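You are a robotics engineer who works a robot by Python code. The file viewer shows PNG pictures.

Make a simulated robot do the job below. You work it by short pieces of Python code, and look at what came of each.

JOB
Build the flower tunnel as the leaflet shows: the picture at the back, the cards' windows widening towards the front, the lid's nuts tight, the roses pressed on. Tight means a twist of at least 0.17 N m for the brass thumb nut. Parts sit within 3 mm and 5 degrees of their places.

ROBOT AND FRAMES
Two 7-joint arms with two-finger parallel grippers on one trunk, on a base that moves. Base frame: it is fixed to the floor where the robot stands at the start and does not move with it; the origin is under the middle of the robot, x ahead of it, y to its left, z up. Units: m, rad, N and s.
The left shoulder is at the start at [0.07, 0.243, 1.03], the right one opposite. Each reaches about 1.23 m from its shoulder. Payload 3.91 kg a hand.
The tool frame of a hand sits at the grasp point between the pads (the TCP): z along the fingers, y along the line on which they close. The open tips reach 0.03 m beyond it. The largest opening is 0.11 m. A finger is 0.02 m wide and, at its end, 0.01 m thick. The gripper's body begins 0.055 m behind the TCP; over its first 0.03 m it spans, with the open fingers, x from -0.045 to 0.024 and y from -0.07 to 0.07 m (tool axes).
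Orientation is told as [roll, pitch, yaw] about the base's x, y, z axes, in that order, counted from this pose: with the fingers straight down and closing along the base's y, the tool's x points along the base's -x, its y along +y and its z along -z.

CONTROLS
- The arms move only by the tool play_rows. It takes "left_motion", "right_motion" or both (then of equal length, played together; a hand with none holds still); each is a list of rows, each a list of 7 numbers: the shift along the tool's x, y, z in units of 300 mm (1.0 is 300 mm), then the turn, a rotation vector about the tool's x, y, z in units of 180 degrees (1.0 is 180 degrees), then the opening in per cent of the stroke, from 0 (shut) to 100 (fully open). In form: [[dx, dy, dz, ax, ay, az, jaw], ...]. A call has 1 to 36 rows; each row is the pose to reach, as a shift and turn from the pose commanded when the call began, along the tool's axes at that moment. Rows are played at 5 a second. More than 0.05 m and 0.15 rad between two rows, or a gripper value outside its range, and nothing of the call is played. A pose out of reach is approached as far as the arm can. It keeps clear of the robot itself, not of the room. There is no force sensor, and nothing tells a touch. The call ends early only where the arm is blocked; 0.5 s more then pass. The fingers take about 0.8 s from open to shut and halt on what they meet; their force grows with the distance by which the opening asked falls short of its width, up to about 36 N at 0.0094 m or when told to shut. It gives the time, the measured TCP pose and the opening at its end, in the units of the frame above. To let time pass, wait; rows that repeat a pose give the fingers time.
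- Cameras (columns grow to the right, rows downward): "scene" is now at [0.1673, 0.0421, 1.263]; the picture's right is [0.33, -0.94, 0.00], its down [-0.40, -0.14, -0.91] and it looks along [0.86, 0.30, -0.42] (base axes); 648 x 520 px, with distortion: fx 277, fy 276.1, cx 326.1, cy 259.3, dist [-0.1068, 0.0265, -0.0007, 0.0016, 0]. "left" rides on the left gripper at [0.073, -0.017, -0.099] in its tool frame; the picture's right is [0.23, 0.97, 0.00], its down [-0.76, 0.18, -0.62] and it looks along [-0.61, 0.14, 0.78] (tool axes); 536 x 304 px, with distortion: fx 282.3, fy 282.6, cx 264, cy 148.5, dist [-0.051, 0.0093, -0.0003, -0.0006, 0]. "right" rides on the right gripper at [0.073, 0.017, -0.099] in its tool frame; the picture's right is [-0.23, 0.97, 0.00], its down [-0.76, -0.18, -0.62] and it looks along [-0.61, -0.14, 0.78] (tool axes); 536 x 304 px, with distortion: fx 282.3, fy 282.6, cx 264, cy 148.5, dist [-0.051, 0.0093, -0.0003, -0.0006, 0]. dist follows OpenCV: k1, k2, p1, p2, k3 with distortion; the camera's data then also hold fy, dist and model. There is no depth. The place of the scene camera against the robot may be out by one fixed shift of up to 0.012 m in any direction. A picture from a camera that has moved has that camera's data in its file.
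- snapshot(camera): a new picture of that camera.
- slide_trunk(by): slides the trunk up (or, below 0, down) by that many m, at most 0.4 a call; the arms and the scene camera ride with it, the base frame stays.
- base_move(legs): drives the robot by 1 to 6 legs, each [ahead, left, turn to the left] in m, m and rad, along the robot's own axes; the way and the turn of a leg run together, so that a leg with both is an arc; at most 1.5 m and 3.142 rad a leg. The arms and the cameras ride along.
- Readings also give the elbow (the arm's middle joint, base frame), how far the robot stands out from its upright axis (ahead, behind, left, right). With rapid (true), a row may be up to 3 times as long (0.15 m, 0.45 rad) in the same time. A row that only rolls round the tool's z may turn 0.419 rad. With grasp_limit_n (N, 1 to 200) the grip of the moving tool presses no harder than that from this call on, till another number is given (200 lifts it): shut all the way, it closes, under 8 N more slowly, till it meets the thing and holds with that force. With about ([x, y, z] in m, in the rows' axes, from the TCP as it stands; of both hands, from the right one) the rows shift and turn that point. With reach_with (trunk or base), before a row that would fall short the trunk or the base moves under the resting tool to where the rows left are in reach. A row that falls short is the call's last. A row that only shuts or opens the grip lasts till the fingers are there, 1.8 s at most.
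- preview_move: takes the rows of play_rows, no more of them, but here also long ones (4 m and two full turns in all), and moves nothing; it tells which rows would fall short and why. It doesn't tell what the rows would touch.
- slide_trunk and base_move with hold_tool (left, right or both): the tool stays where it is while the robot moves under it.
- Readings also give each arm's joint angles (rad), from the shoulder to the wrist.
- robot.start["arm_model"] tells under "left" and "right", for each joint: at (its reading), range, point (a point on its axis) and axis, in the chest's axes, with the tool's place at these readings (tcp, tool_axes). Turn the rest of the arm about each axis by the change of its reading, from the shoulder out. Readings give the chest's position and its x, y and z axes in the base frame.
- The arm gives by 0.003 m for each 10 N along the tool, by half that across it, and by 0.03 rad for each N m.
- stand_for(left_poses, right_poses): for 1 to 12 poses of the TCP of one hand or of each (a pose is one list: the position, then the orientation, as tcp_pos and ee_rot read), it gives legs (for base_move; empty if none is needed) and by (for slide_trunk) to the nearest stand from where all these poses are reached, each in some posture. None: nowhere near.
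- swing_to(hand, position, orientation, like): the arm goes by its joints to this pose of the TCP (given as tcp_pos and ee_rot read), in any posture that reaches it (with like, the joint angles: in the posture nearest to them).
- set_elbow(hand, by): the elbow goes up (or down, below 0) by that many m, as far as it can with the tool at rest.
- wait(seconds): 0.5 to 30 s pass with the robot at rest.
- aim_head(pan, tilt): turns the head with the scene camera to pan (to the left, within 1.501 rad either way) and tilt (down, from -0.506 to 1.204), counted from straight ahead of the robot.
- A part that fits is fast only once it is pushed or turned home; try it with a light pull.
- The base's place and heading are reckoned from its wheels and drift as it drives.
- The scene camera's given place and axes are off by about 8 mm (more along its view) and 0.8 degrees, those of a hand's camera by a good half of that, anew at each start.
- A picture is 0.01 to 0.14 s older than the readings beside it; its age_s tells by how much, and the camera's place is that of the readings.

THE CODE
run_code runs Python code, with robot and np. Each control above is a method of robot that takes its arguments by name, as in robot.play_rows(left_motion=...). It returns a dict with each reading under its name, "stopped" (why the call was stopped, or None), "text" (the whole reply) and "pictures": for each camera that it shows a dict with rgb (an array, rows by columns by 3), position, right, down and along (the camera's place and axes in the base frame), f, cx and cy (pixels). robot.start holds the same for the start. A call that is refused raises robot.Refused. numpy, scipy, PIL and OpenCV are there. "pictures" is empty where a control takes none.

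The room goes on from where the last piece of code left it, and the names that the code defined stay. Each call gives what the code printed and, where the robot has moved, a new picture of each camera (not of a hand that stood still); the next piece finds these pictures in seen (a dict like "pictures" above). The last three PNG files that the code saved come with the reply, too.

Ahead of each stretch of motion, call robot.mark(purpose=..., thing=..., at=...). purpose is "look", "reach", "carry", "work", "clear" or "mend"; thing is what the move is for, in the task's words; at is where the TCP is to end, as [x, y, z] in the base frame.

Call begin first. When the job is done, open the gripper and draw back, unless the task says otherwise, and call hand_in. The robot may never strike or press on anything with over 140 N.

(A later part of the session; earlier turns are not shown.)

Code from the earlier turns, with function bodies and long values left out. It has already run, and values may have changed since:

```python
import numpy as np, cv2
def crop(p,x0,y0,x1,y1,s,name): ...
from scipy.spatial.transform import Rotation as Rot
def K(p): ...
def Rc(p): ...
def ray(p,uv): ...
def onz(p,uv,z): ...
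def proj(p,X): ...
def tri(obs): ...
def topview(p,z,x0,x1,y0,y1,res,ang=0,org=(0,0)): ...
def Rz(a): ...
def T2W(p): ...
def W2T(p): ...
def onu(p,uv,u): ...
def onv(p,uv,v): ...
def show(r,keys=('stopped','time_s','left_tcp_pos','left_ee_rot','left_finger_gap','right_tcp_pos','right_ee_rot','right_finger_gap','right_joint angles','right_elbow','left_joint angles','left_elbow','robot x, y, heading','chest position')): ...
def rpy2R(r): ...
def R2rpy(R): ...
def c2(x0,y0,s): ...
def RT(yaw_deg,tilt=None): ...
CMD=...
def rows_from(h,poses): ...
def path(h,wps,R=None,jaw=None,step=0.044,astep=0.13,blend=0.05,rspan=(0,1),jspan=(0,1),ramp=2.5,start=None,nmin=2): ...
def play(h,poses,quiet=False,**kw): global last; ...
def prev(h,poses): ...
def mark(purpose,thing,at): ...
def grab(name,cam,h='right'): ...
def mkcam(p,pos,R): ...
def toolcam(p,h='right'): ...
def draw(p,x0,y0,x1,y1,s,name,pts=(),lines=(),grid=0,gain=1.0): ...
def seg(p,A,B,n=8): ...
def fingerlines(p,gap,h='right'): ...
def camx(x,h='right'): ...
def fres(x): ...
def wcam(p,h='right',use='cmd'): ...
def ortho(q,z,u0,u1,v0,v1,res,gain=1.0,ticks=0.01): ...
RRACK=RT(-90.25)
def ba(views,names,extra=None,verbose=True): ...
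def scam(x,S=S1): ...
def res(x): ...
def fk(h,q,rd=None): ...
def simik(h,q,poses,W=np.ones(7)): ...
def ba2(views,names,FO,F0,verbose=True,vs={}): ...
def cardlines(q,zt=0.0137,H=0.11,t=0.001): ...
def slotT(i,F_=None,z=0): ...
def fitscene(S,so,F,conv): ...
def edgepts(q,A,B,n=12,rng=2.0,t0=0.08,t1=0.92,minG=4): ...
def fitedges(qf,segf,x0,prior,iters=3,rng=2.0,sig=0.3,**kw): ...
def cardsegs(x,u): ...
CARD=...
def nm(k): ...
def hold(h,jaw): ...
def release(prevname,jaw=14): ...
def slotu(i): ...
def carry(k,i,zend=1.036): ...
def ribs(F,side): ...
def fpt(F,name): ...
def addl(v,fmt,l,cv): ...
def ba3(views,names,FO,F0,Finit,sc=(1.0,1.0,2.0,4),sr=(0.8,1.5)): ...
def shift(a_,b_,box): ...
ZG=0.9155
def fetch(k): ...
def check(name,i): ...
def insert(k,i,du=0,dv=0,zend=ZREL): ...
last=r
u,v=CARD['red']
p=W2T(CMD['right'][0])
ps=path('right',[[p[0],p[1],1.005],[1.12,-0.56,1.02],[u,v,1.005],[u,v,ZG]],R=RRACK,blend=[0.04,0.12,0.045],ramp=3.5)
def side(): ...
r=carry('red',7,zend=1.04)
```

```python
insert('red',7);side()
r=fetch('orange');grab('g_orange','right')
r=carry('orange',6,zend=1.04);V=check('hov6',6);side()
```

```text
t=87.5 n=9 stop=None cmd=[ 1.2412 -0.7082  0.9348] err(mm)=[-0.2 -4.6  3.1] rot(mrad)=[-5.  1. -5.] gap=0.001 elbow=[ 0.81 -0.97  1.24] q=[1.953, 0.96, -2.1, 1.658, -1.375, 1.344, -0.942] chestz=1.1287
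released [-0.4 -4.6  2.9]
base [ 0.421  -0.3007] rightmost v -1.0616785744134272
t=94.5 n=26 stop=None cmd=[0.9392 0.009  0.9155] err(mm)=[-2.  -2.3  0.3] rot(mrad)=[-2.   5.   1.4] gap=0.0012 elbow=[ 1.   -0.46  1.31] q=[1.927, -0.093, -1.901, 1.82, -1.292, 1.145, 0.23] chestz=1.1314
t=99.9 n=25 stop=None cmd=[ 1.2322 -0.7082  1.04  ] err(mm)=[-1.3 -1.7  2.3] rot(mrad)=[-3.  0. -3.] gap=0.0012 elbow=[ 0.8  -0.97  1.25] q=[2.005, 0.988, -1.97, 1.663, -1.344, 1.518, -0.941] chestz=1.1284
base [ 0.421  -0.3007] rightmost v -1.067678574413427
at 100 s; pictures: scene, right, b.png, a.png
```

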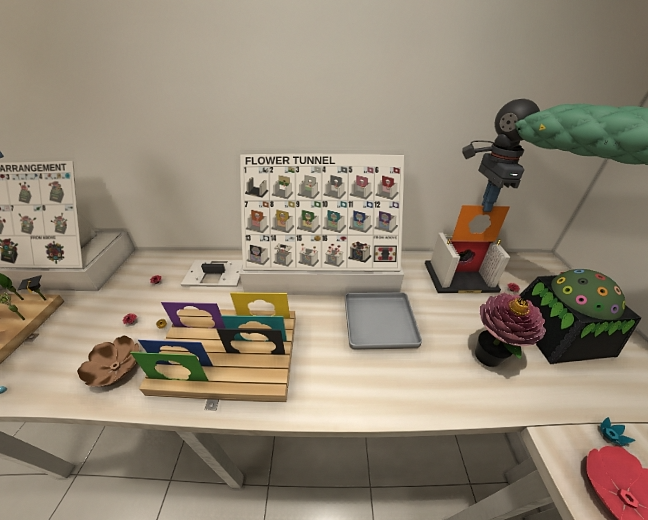

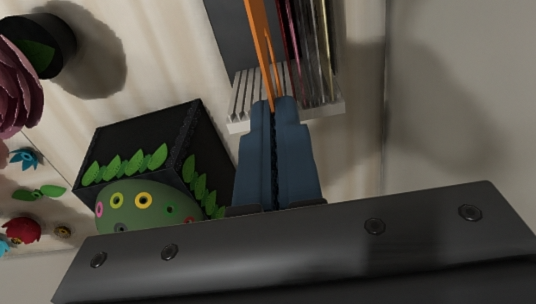

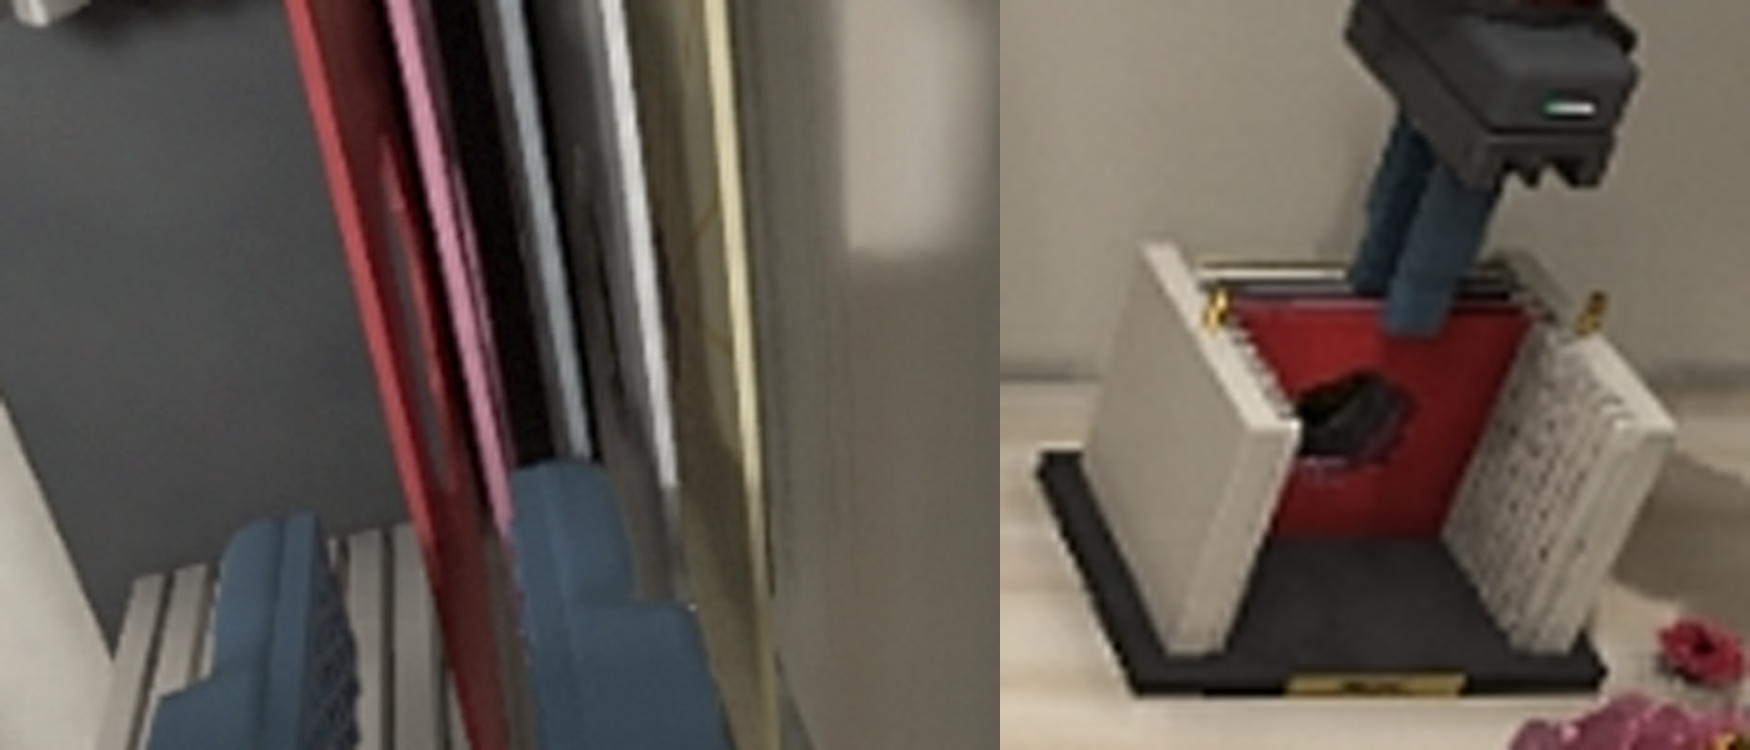

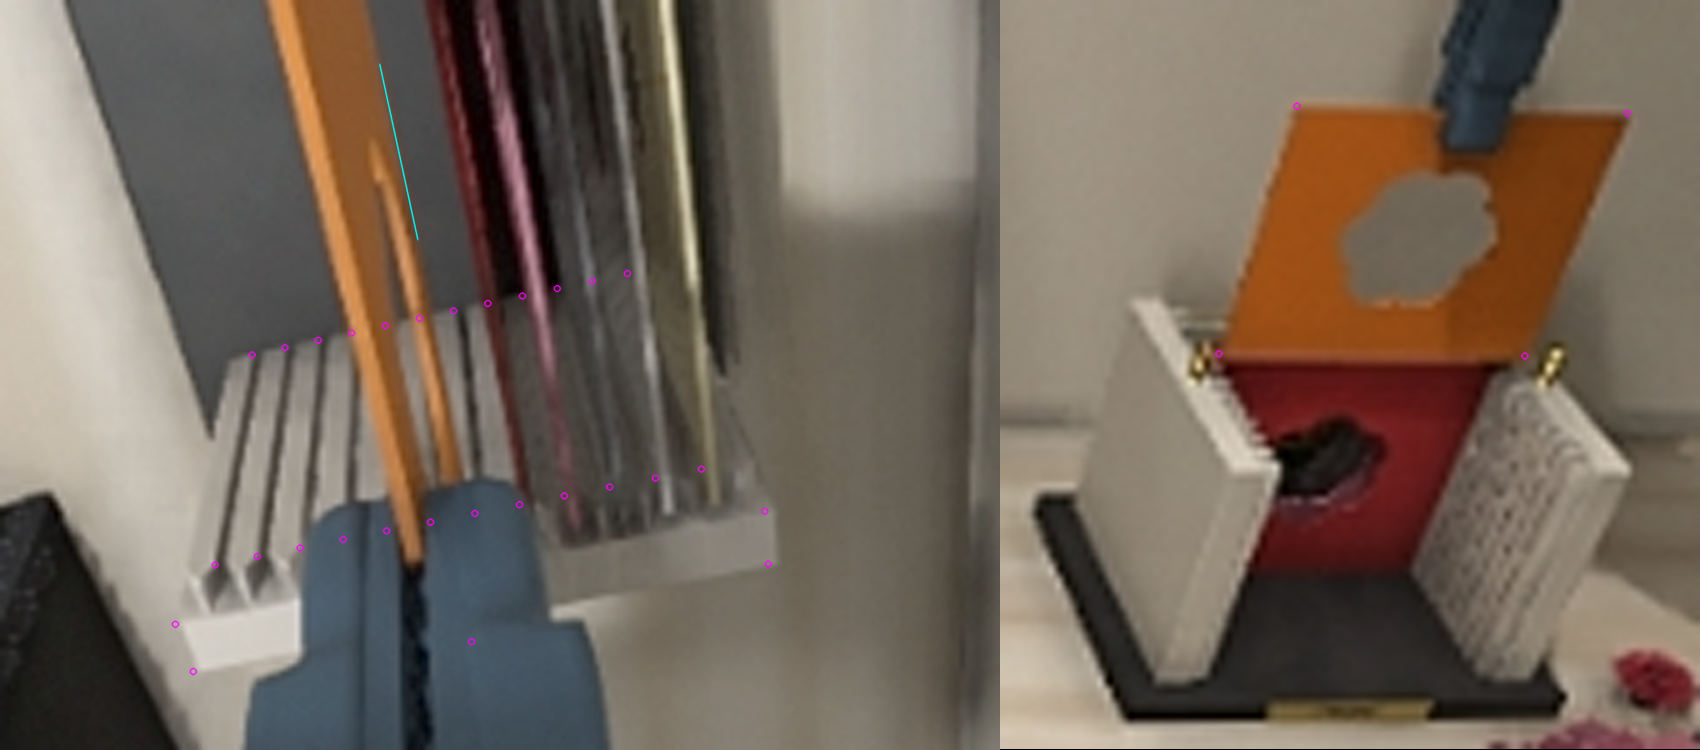

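```python
insert('orange',6,du=0.0008);side()
r=fetch('yellow');grab('g_yellow','right')
def slotu(i): return 1.2282+(i-5.5)*0.009
r=carry('yellow',5,zend=1.04);V=check('hov5',5);side()
```

```text
t=102.2 n=9 stop=None cmd=[ 1.233  -0.7082  0.9348] err(mm)=[-2.  -3.7  1.4] rot(mrad)=[-3. -1. -3.] gap=0.0012 elbow=[ 0.81 -0.98  1.22] q=[1.899, 0.991, -2.021, 1.682, -1.415, 1.375, -0.927] chestz=1.1307
released [-2.6 -2.7  2. ]
base [ 0.421  -0.3007] rightmost v -1.0696785744134272
t=108.2 n=22 stop=None cmd=[ 1.0408 -0.1415  0.9155] err(mm)=[-2.1 -3.1  0.3] rot(mrad)=[-5.   4.   1.4] gap=0.001 elbow=[ 1.01 -0.62  1.28] q=[1.876, 0.209, -1.92, 1.895, -1.368, 1.216, 0.035] chestz=1.1296
t=112.9 n=21 stop=None cmd=[ 1.2237 -0.7082  1.04  ] err(mm)=[-2.3 -4.2  2.5] rot(mrad)=[-3.  4. -3.] gap=0.0008 elbow=[ 0.79 -0.98  1.25] q=[1.983, 1.007, -1.934, 1.686, -1.361, 1.536, -0.927] chestz=1.1296
base [ 0.421  -0.3007] rightmost v -1.072678574413427
at 113 s; pictures: scene, right, b.png, a.png
```

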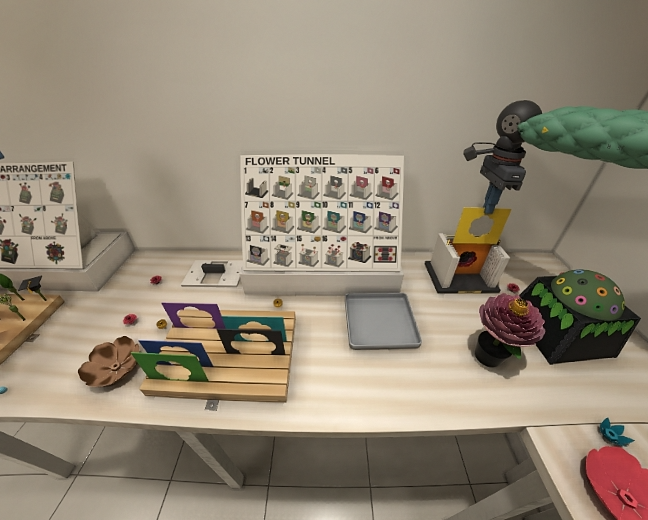

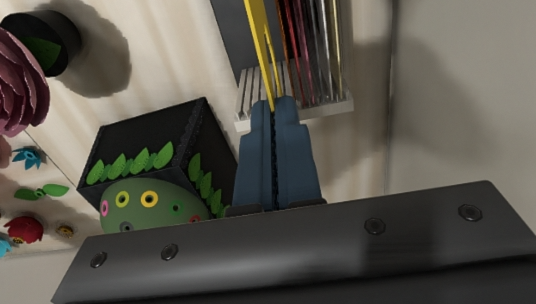

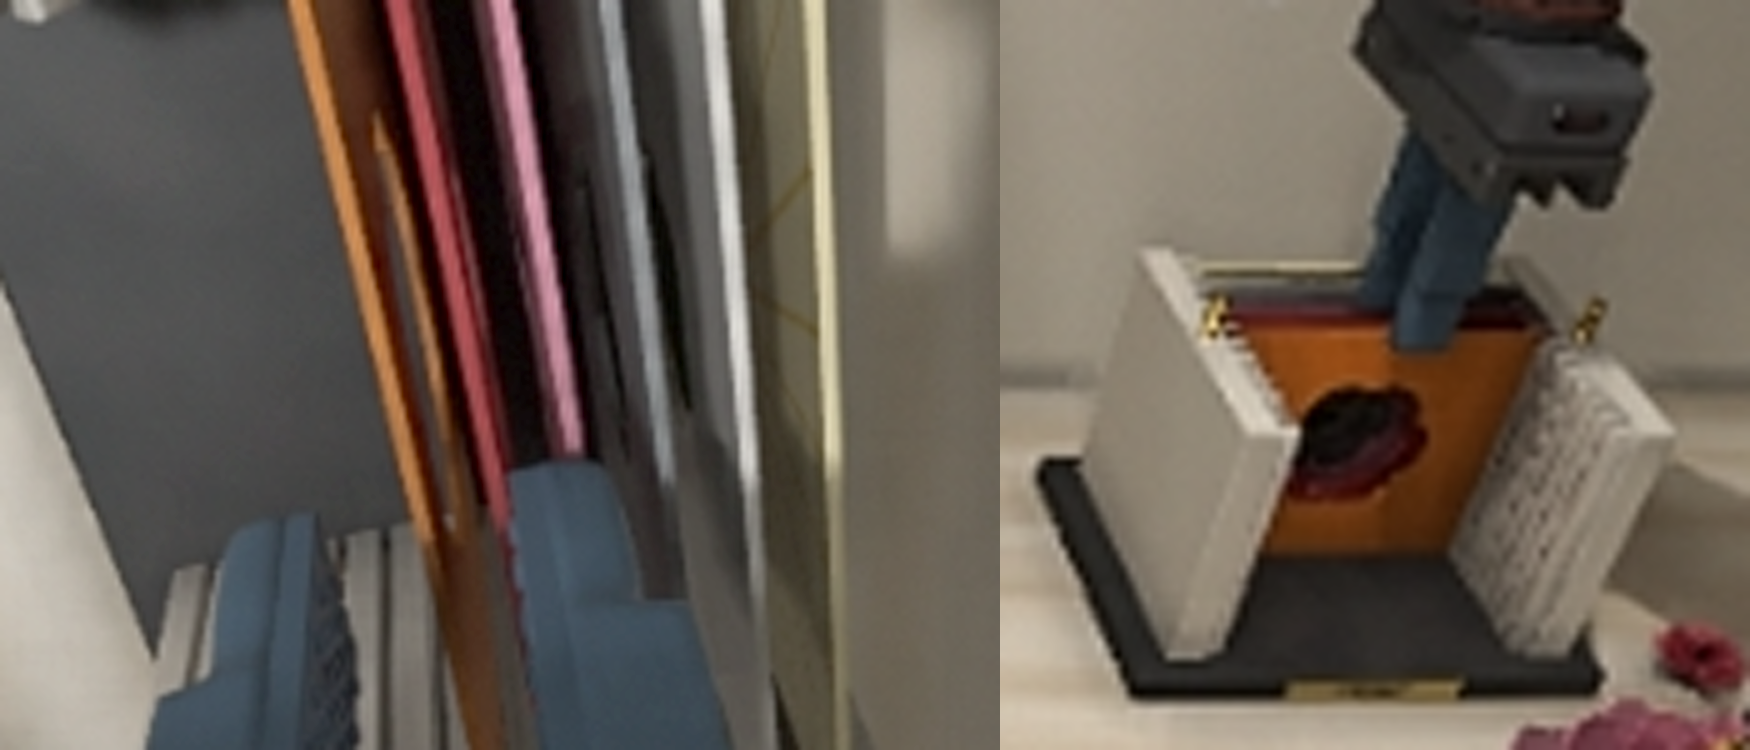

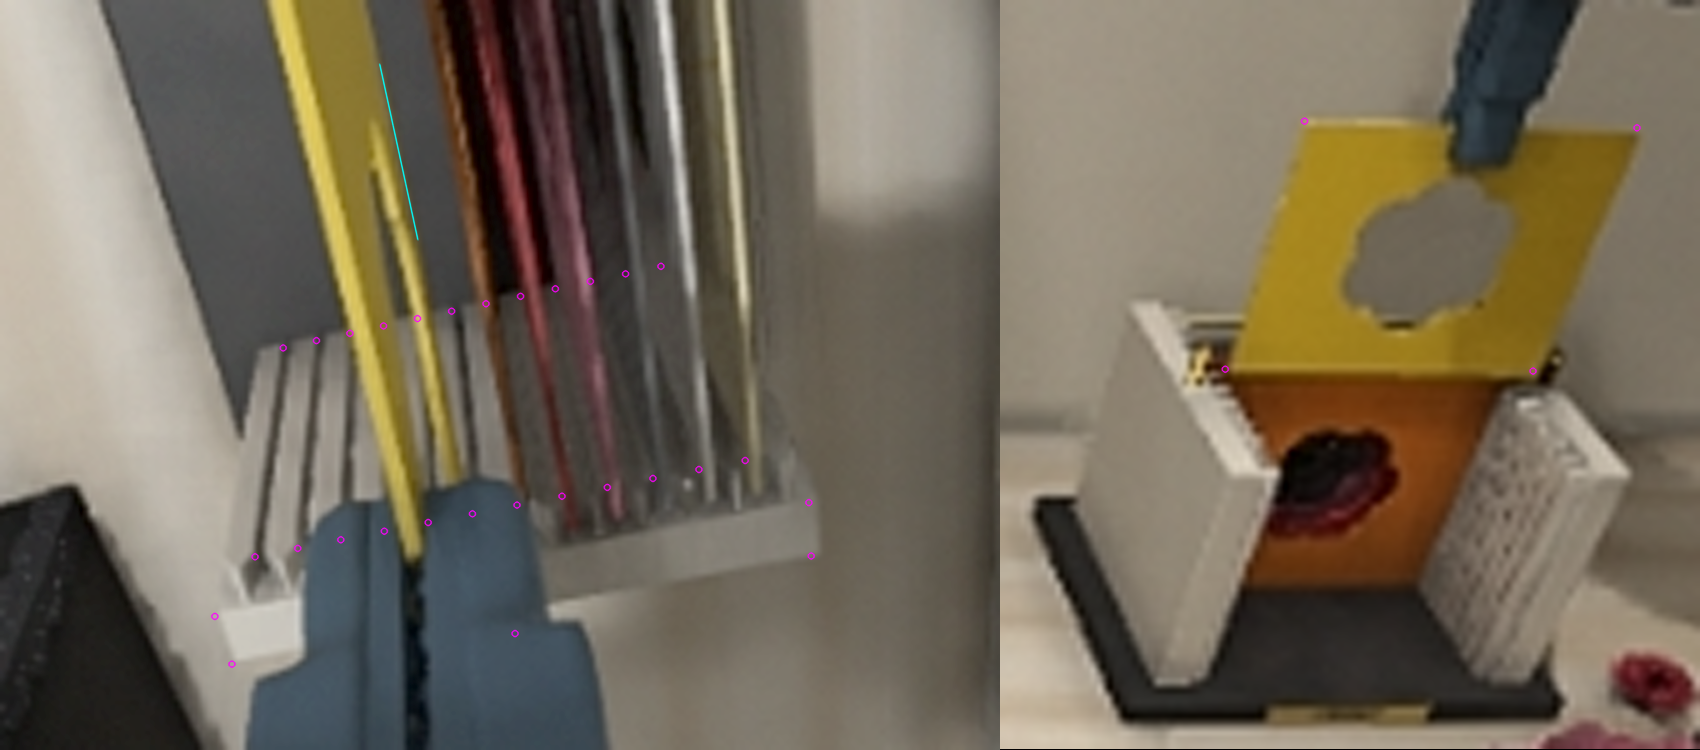

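```python
insert('yellow',5,du=0.0005,dv=0.0003);side()
r=fetch('green');grab('g_green','right')
r=carry('green',4,zend=1.04);V=check('hov4',4);side()
```

```text
t=115.2 n=9 stop=None cmd=[ 1.2242 -0.7079  0.9348] err(mm)=[-2.6 -3.9  1.9] rot(mrad)=[-3.  4. -3.] gap=0.0008 elbow=[ 0.8  -0.98  1.21] q=[1.88, 1.009, -1.988, 1.703, -1.433, 1.398, -0.915] chestz=1.1293
released [-2.5 -4.1  2.3]
base [ 0.421  -0.3007] rightmost v -1.074678574413427
t=122.2 n=26 stop=None cmd=[0.8718 0.0095 0.9155] err(mm)=[-1.8 -1.7  0.9] rot(mrad)=[0.  2.  2.4] gap=0.001 elbow=[ 1.   -0.45  1.29] q=[1.89, -0.11, -1.834, 1.92, -1.365, 1.187, 0.386] chestz=1.1312
t=127.5 n=25 stop=None cmd=[ 1.2147 -0.7082  1.04  ] err(mm)=[-2.1 -2.6  0.9] rot(mrad)=[-2.  4. -2.] gap=0.001 elbow=[ 0.79 -0.99  1.23] q=[1.925, 1.03, -1.848, 1.709, -1.393, 1.573, -0.909] chestz=1.1283
base [ 0.421  -0.3007] rightmost v -1.0776785744134272
at 128 s; pictures: scene, right, b.png, a.png
```

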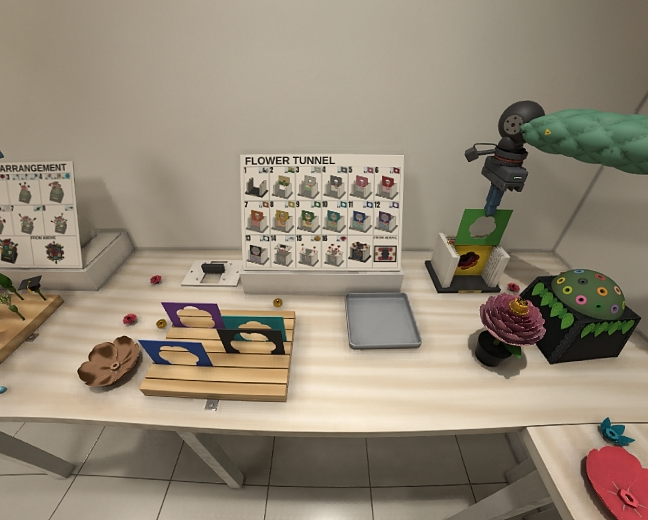

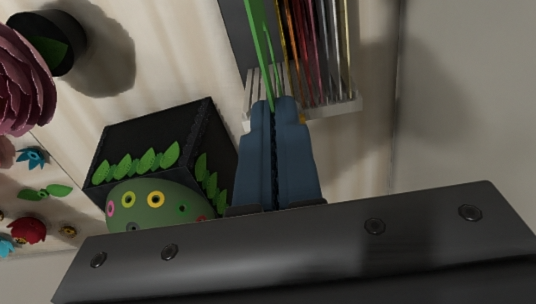

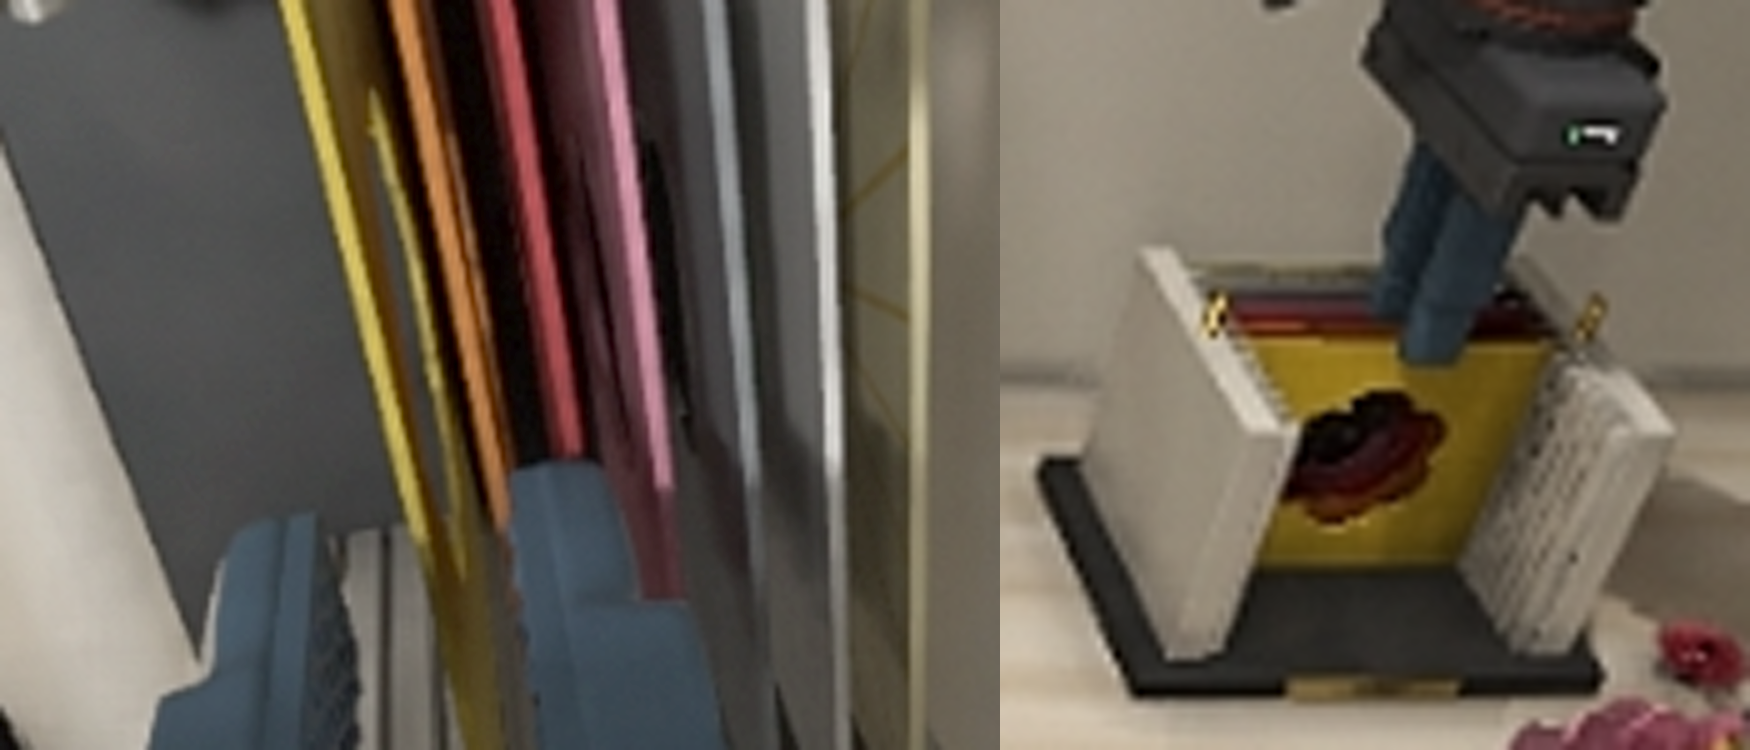

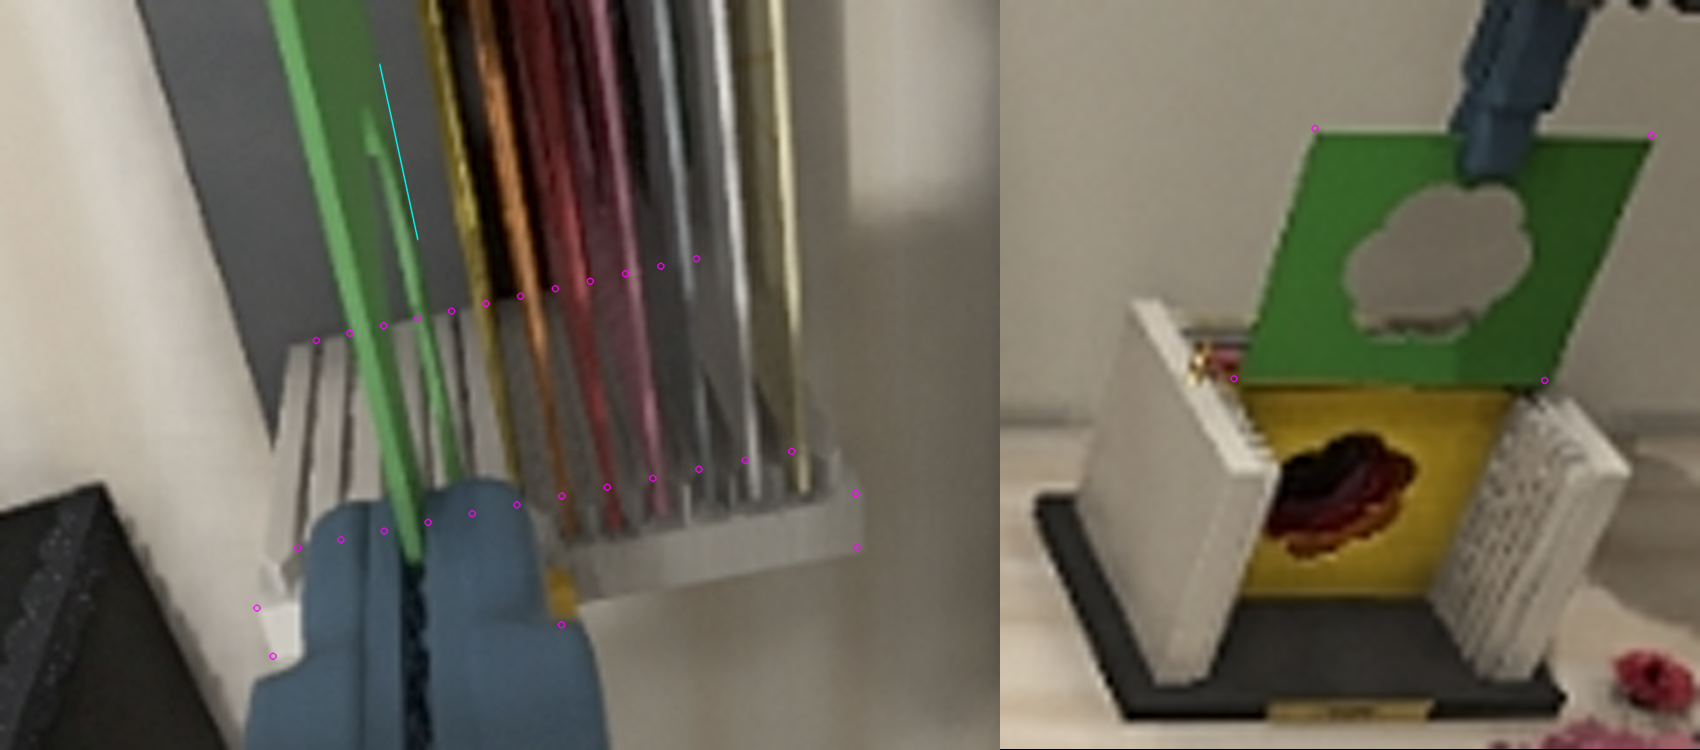

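```python
insert('green',4,du=0.0002,dv=0.0002);side()
r=fetch('teal');grab('g_teal','right')
r=carry('teal',3,zend=1.04);V=check('hov3',3);side()
```

```text
t=129.8 n=9 stop=None cmd=[ 1.2149 -0.708   0.9348] err(mm)=[-2.8 -1.6  2.2] rot(mrad)=[-3.  1. -4.] gap=0.001 elbow=[ 0.79 -0.99  1.2 ] q=[1.829, 1.035, -1.909, 1.73, -1.464, 1.435, -0.897] chestz=1.1289
released [-2.6 -1.9  2. ]
base [ 0.421  -0.3007] rightmost v -1.080678574413427
t=136.2 n=22 stop=None cmd=[ 0.973  -0.1415  0.9155] err(mm)=[-3.  -3.9  0.7] rot(mrad)=[-4.   4.   1.4] gap=0.0012 elbow=[ 1.01 -0.62  1.25] q=[1.819, 0.227, -1.838, 2.028, -1.443, 1.278, 0.187] chestz=1.1284
t=140.9 n=21 stop=None cmd=[ 1.2057 -0.7082  1.04  ] err(mm)=[-2.1 -3.1  0.8] rot(mrad)=[-5.  4. -4.] gap=0.0012 elbow=[ 0.78 -0.99  1.22] q=[1.897, 1.047, -1.806, 1.733, -1.407, 1.593, -0.897] chestz=1.1306
base [ 0.421  -0.3007] rightmost v -1.0816785744134272
at 141 s; pictures: scene, right, b.png, a.png
```

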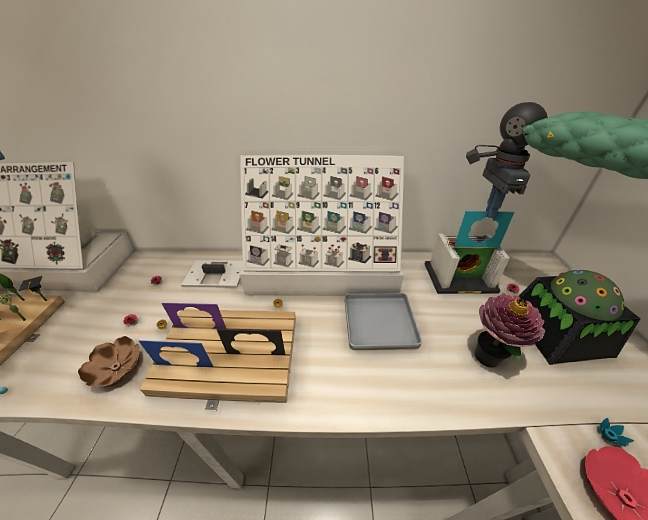

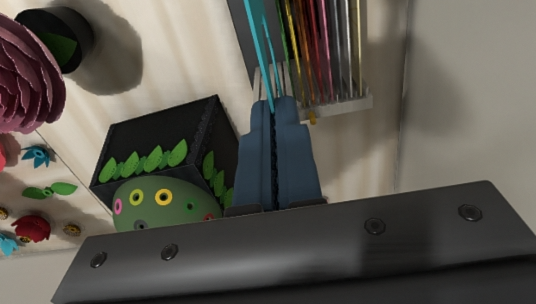

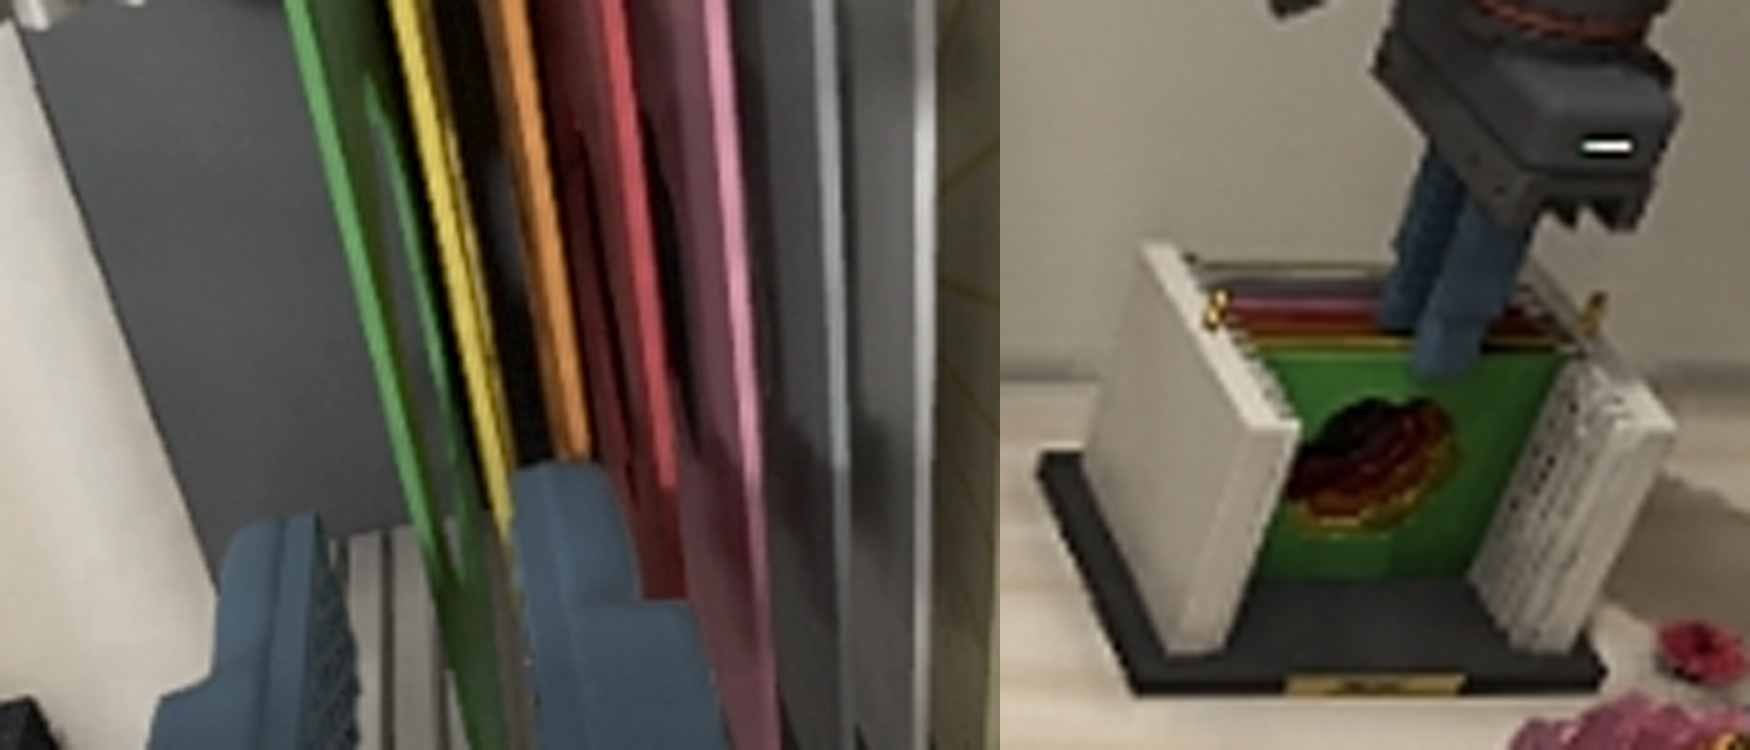

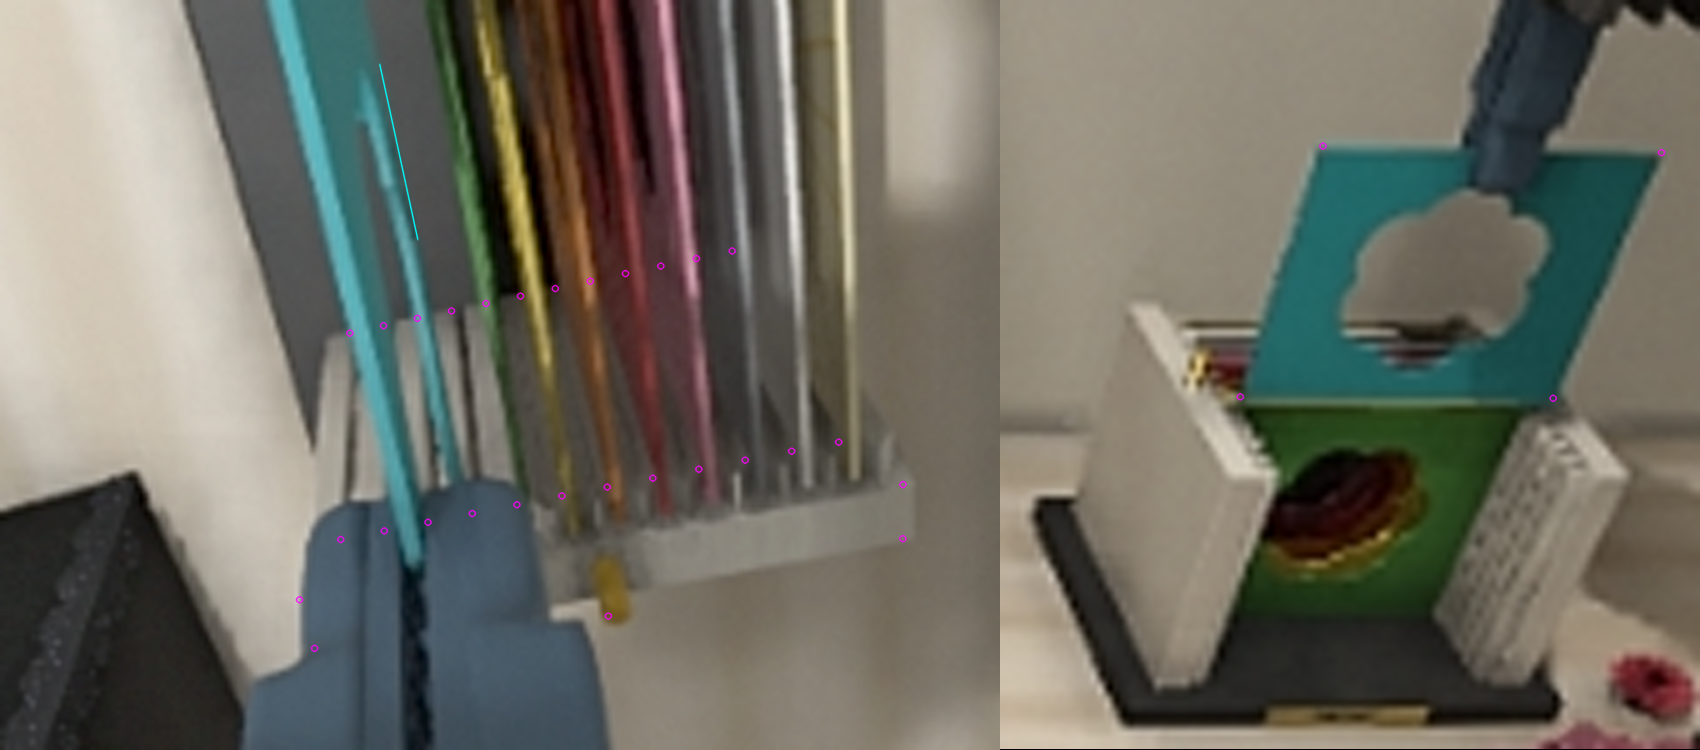

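```python
insert('teal',3,du=0.0008,dv=0.0002);side()
def slotu(i): return 1.2286+(i-5.5)*0.009
r=fetch('blue');grab('g_blue','right')
r=carry('blue',2,zend=1.04);V=check('hov2',2);side()
```

```text
t=143.0 n=9 stop=None cmd=[ 1.2065 -0.708   0.9348] err(mm)=[-2.  -3.8  1.5] rot(mrad)=[-4.  5. -3.] gap=0.0012 elbow=[ 0.79 -0.99  1.18] q=[1.792, 1.054, -1.857, 1.749, -1.482, 1.461, -0.888] chestz=1.1271
released [-2.  -2.5  1.2]
base [ 0.421  -0.3007] rightmost v -1.0856785744134272
t=150.0 n=26 stop=None cmd=[0.9054 0.009  0.9155] err(mm)=[-2.2 -2.6  0.9] rot(mrad)=[-6.   5.   3.3] gap=0.0005 elbow=[ 1.02 -0.46  1.24] q=[1.794, -0.072, -1.782, 1.869, -1.421, 1.293, 0.333] chestz=1.1326
t=155.5 n=25 stop=None cmd=[ 1.1971 -0.7082  1.04  ] err(mm)=[-2.6 -3.2  1.8] rot(mrad)=[-3.  5. -3.] gap=0.0005 elbow=[ 0.78 -1.    1.2 ] q=[1.838, 1.068, -1.724, 1.756, -1.435, 1.627, -0.883] chestz=1.1325
base [ 0.421  -0.3007] rightmost v -1.0856785744134272
at 155 s; pictures: scene, right, b.png, a.png
```

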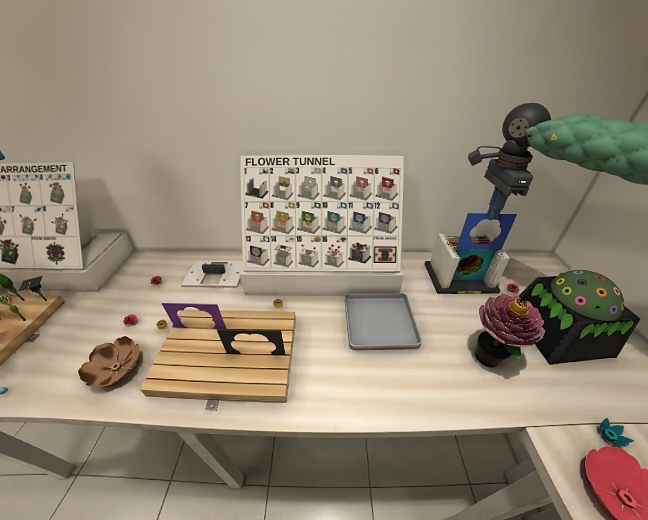

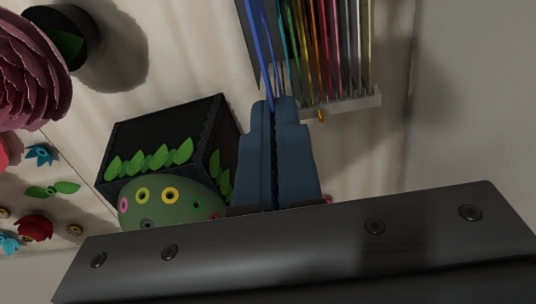

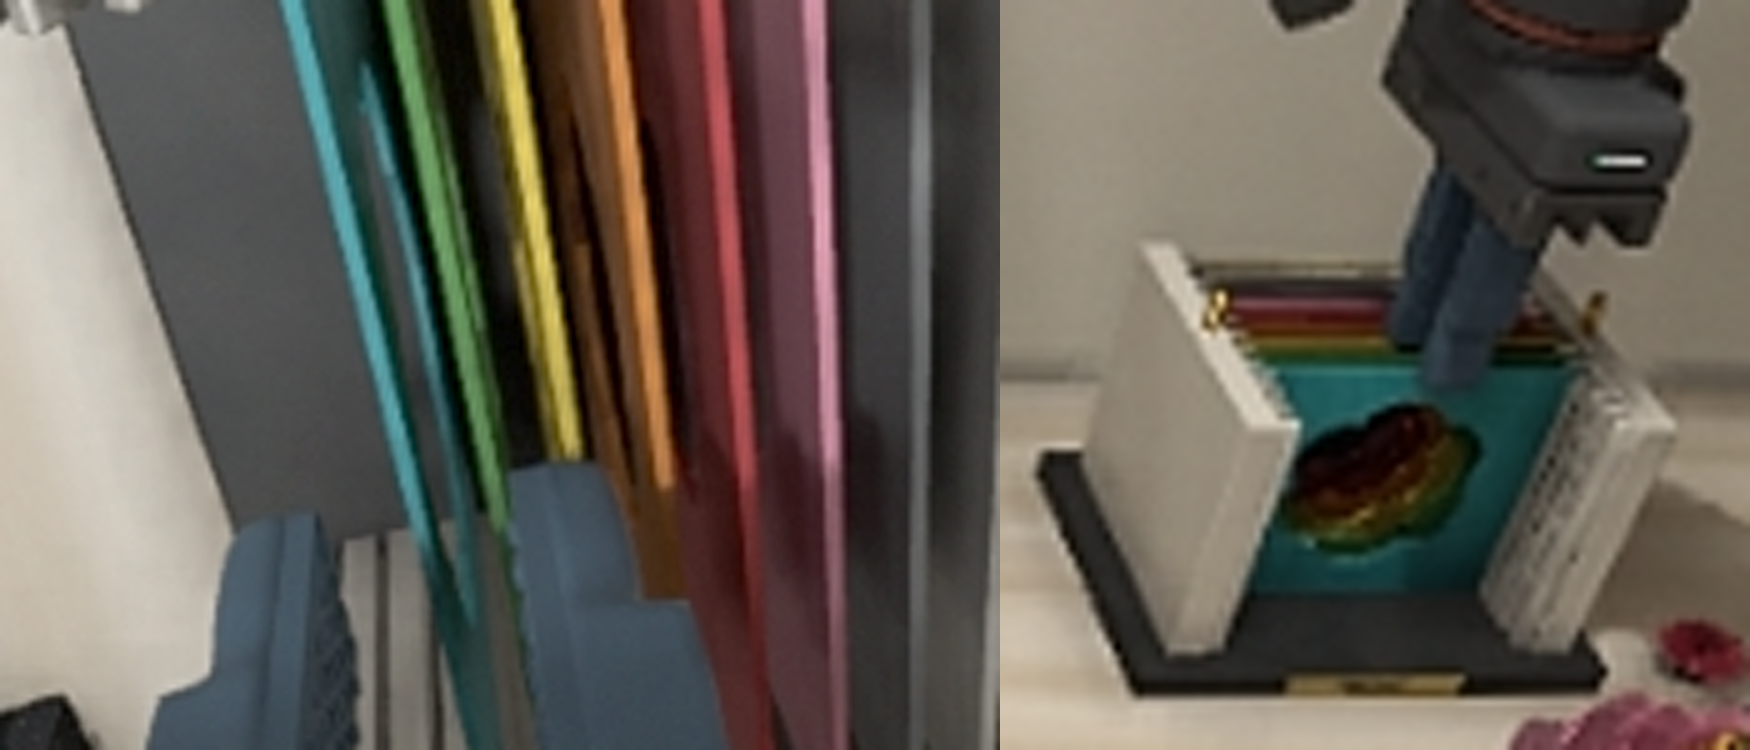

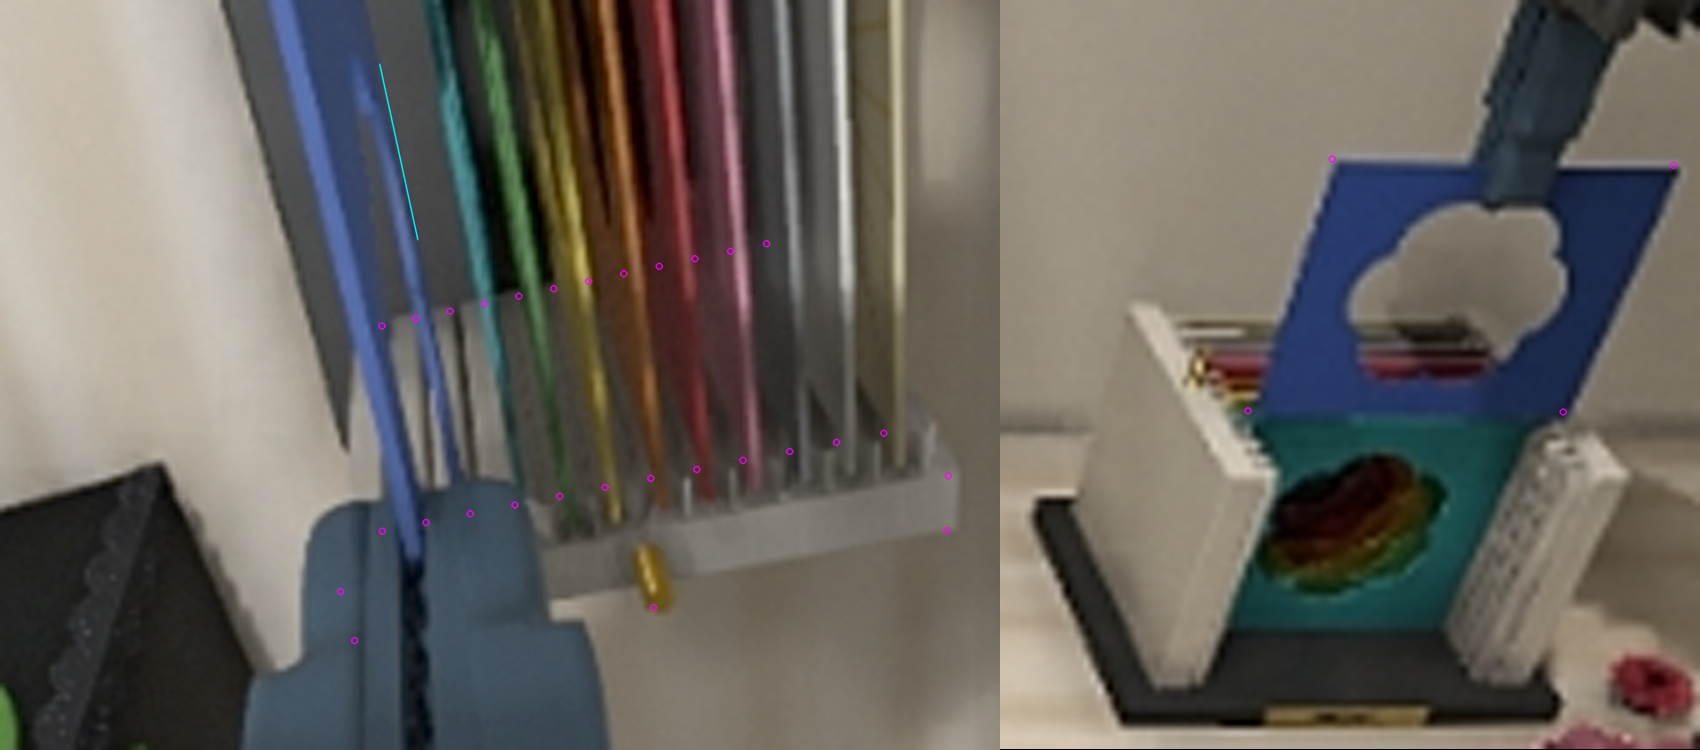

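```python
insert('blue',2,du=0.0004,dv=0.0008);side()
r=fetch('purple');grab('g_purple','right')
r=carry('purple',1,zend=1.04);V=check('hov1',1);side()
```

```text
t=157.5 n=9 stop=None cmd=[ 1.1975 -0.7074  0.9348] err(mm)=[-3.7 -3.1  0.9] rot(mrad)=[-3.  5. -3.] gap=0.0005 elbow=[ 0.78 -1.    1.17] q=[1.751, 1.073, -1.798, 1.775, -1.506, 1.485, -0.874] chestz=1.1275
released [-3.6 -3.3  0.9]
base [ 0.421  -0.3007] rightmost v -1.088678574413427
t=164.3 n=25 stop=None cmd=[1.0072 0.0089 0.9155] err(mm)=[-2.2 -3.2  1.1] rot(mrad)=[-1.  -1.   3.4] gap=0.0008 elbow=[ 1.02 -0.49  1.2 ] q=[1.717, -0.023, -1.742, 1.705, -1.456, 1.377, 0.14] chestz=1.1303
t=169.6 n=24 stop=None cmd=[ 1.1881 -0.7082  1.04  ] err(mm)=[-2.3 -3.6  1.5] rot(mrad)=[-1.  1. -1.] gap=0.0008 elbow=[ 0.77 -1.    1.19] q=[1.805, 1.086, -1.672, 1.78, -1.447, 1.649, -0.871] chestz=1.1298
base [ 0.421  -0.3007] rightmost v -1.0896785744134272
at 170 s; pictures: scene, right, b.png, a.png
```

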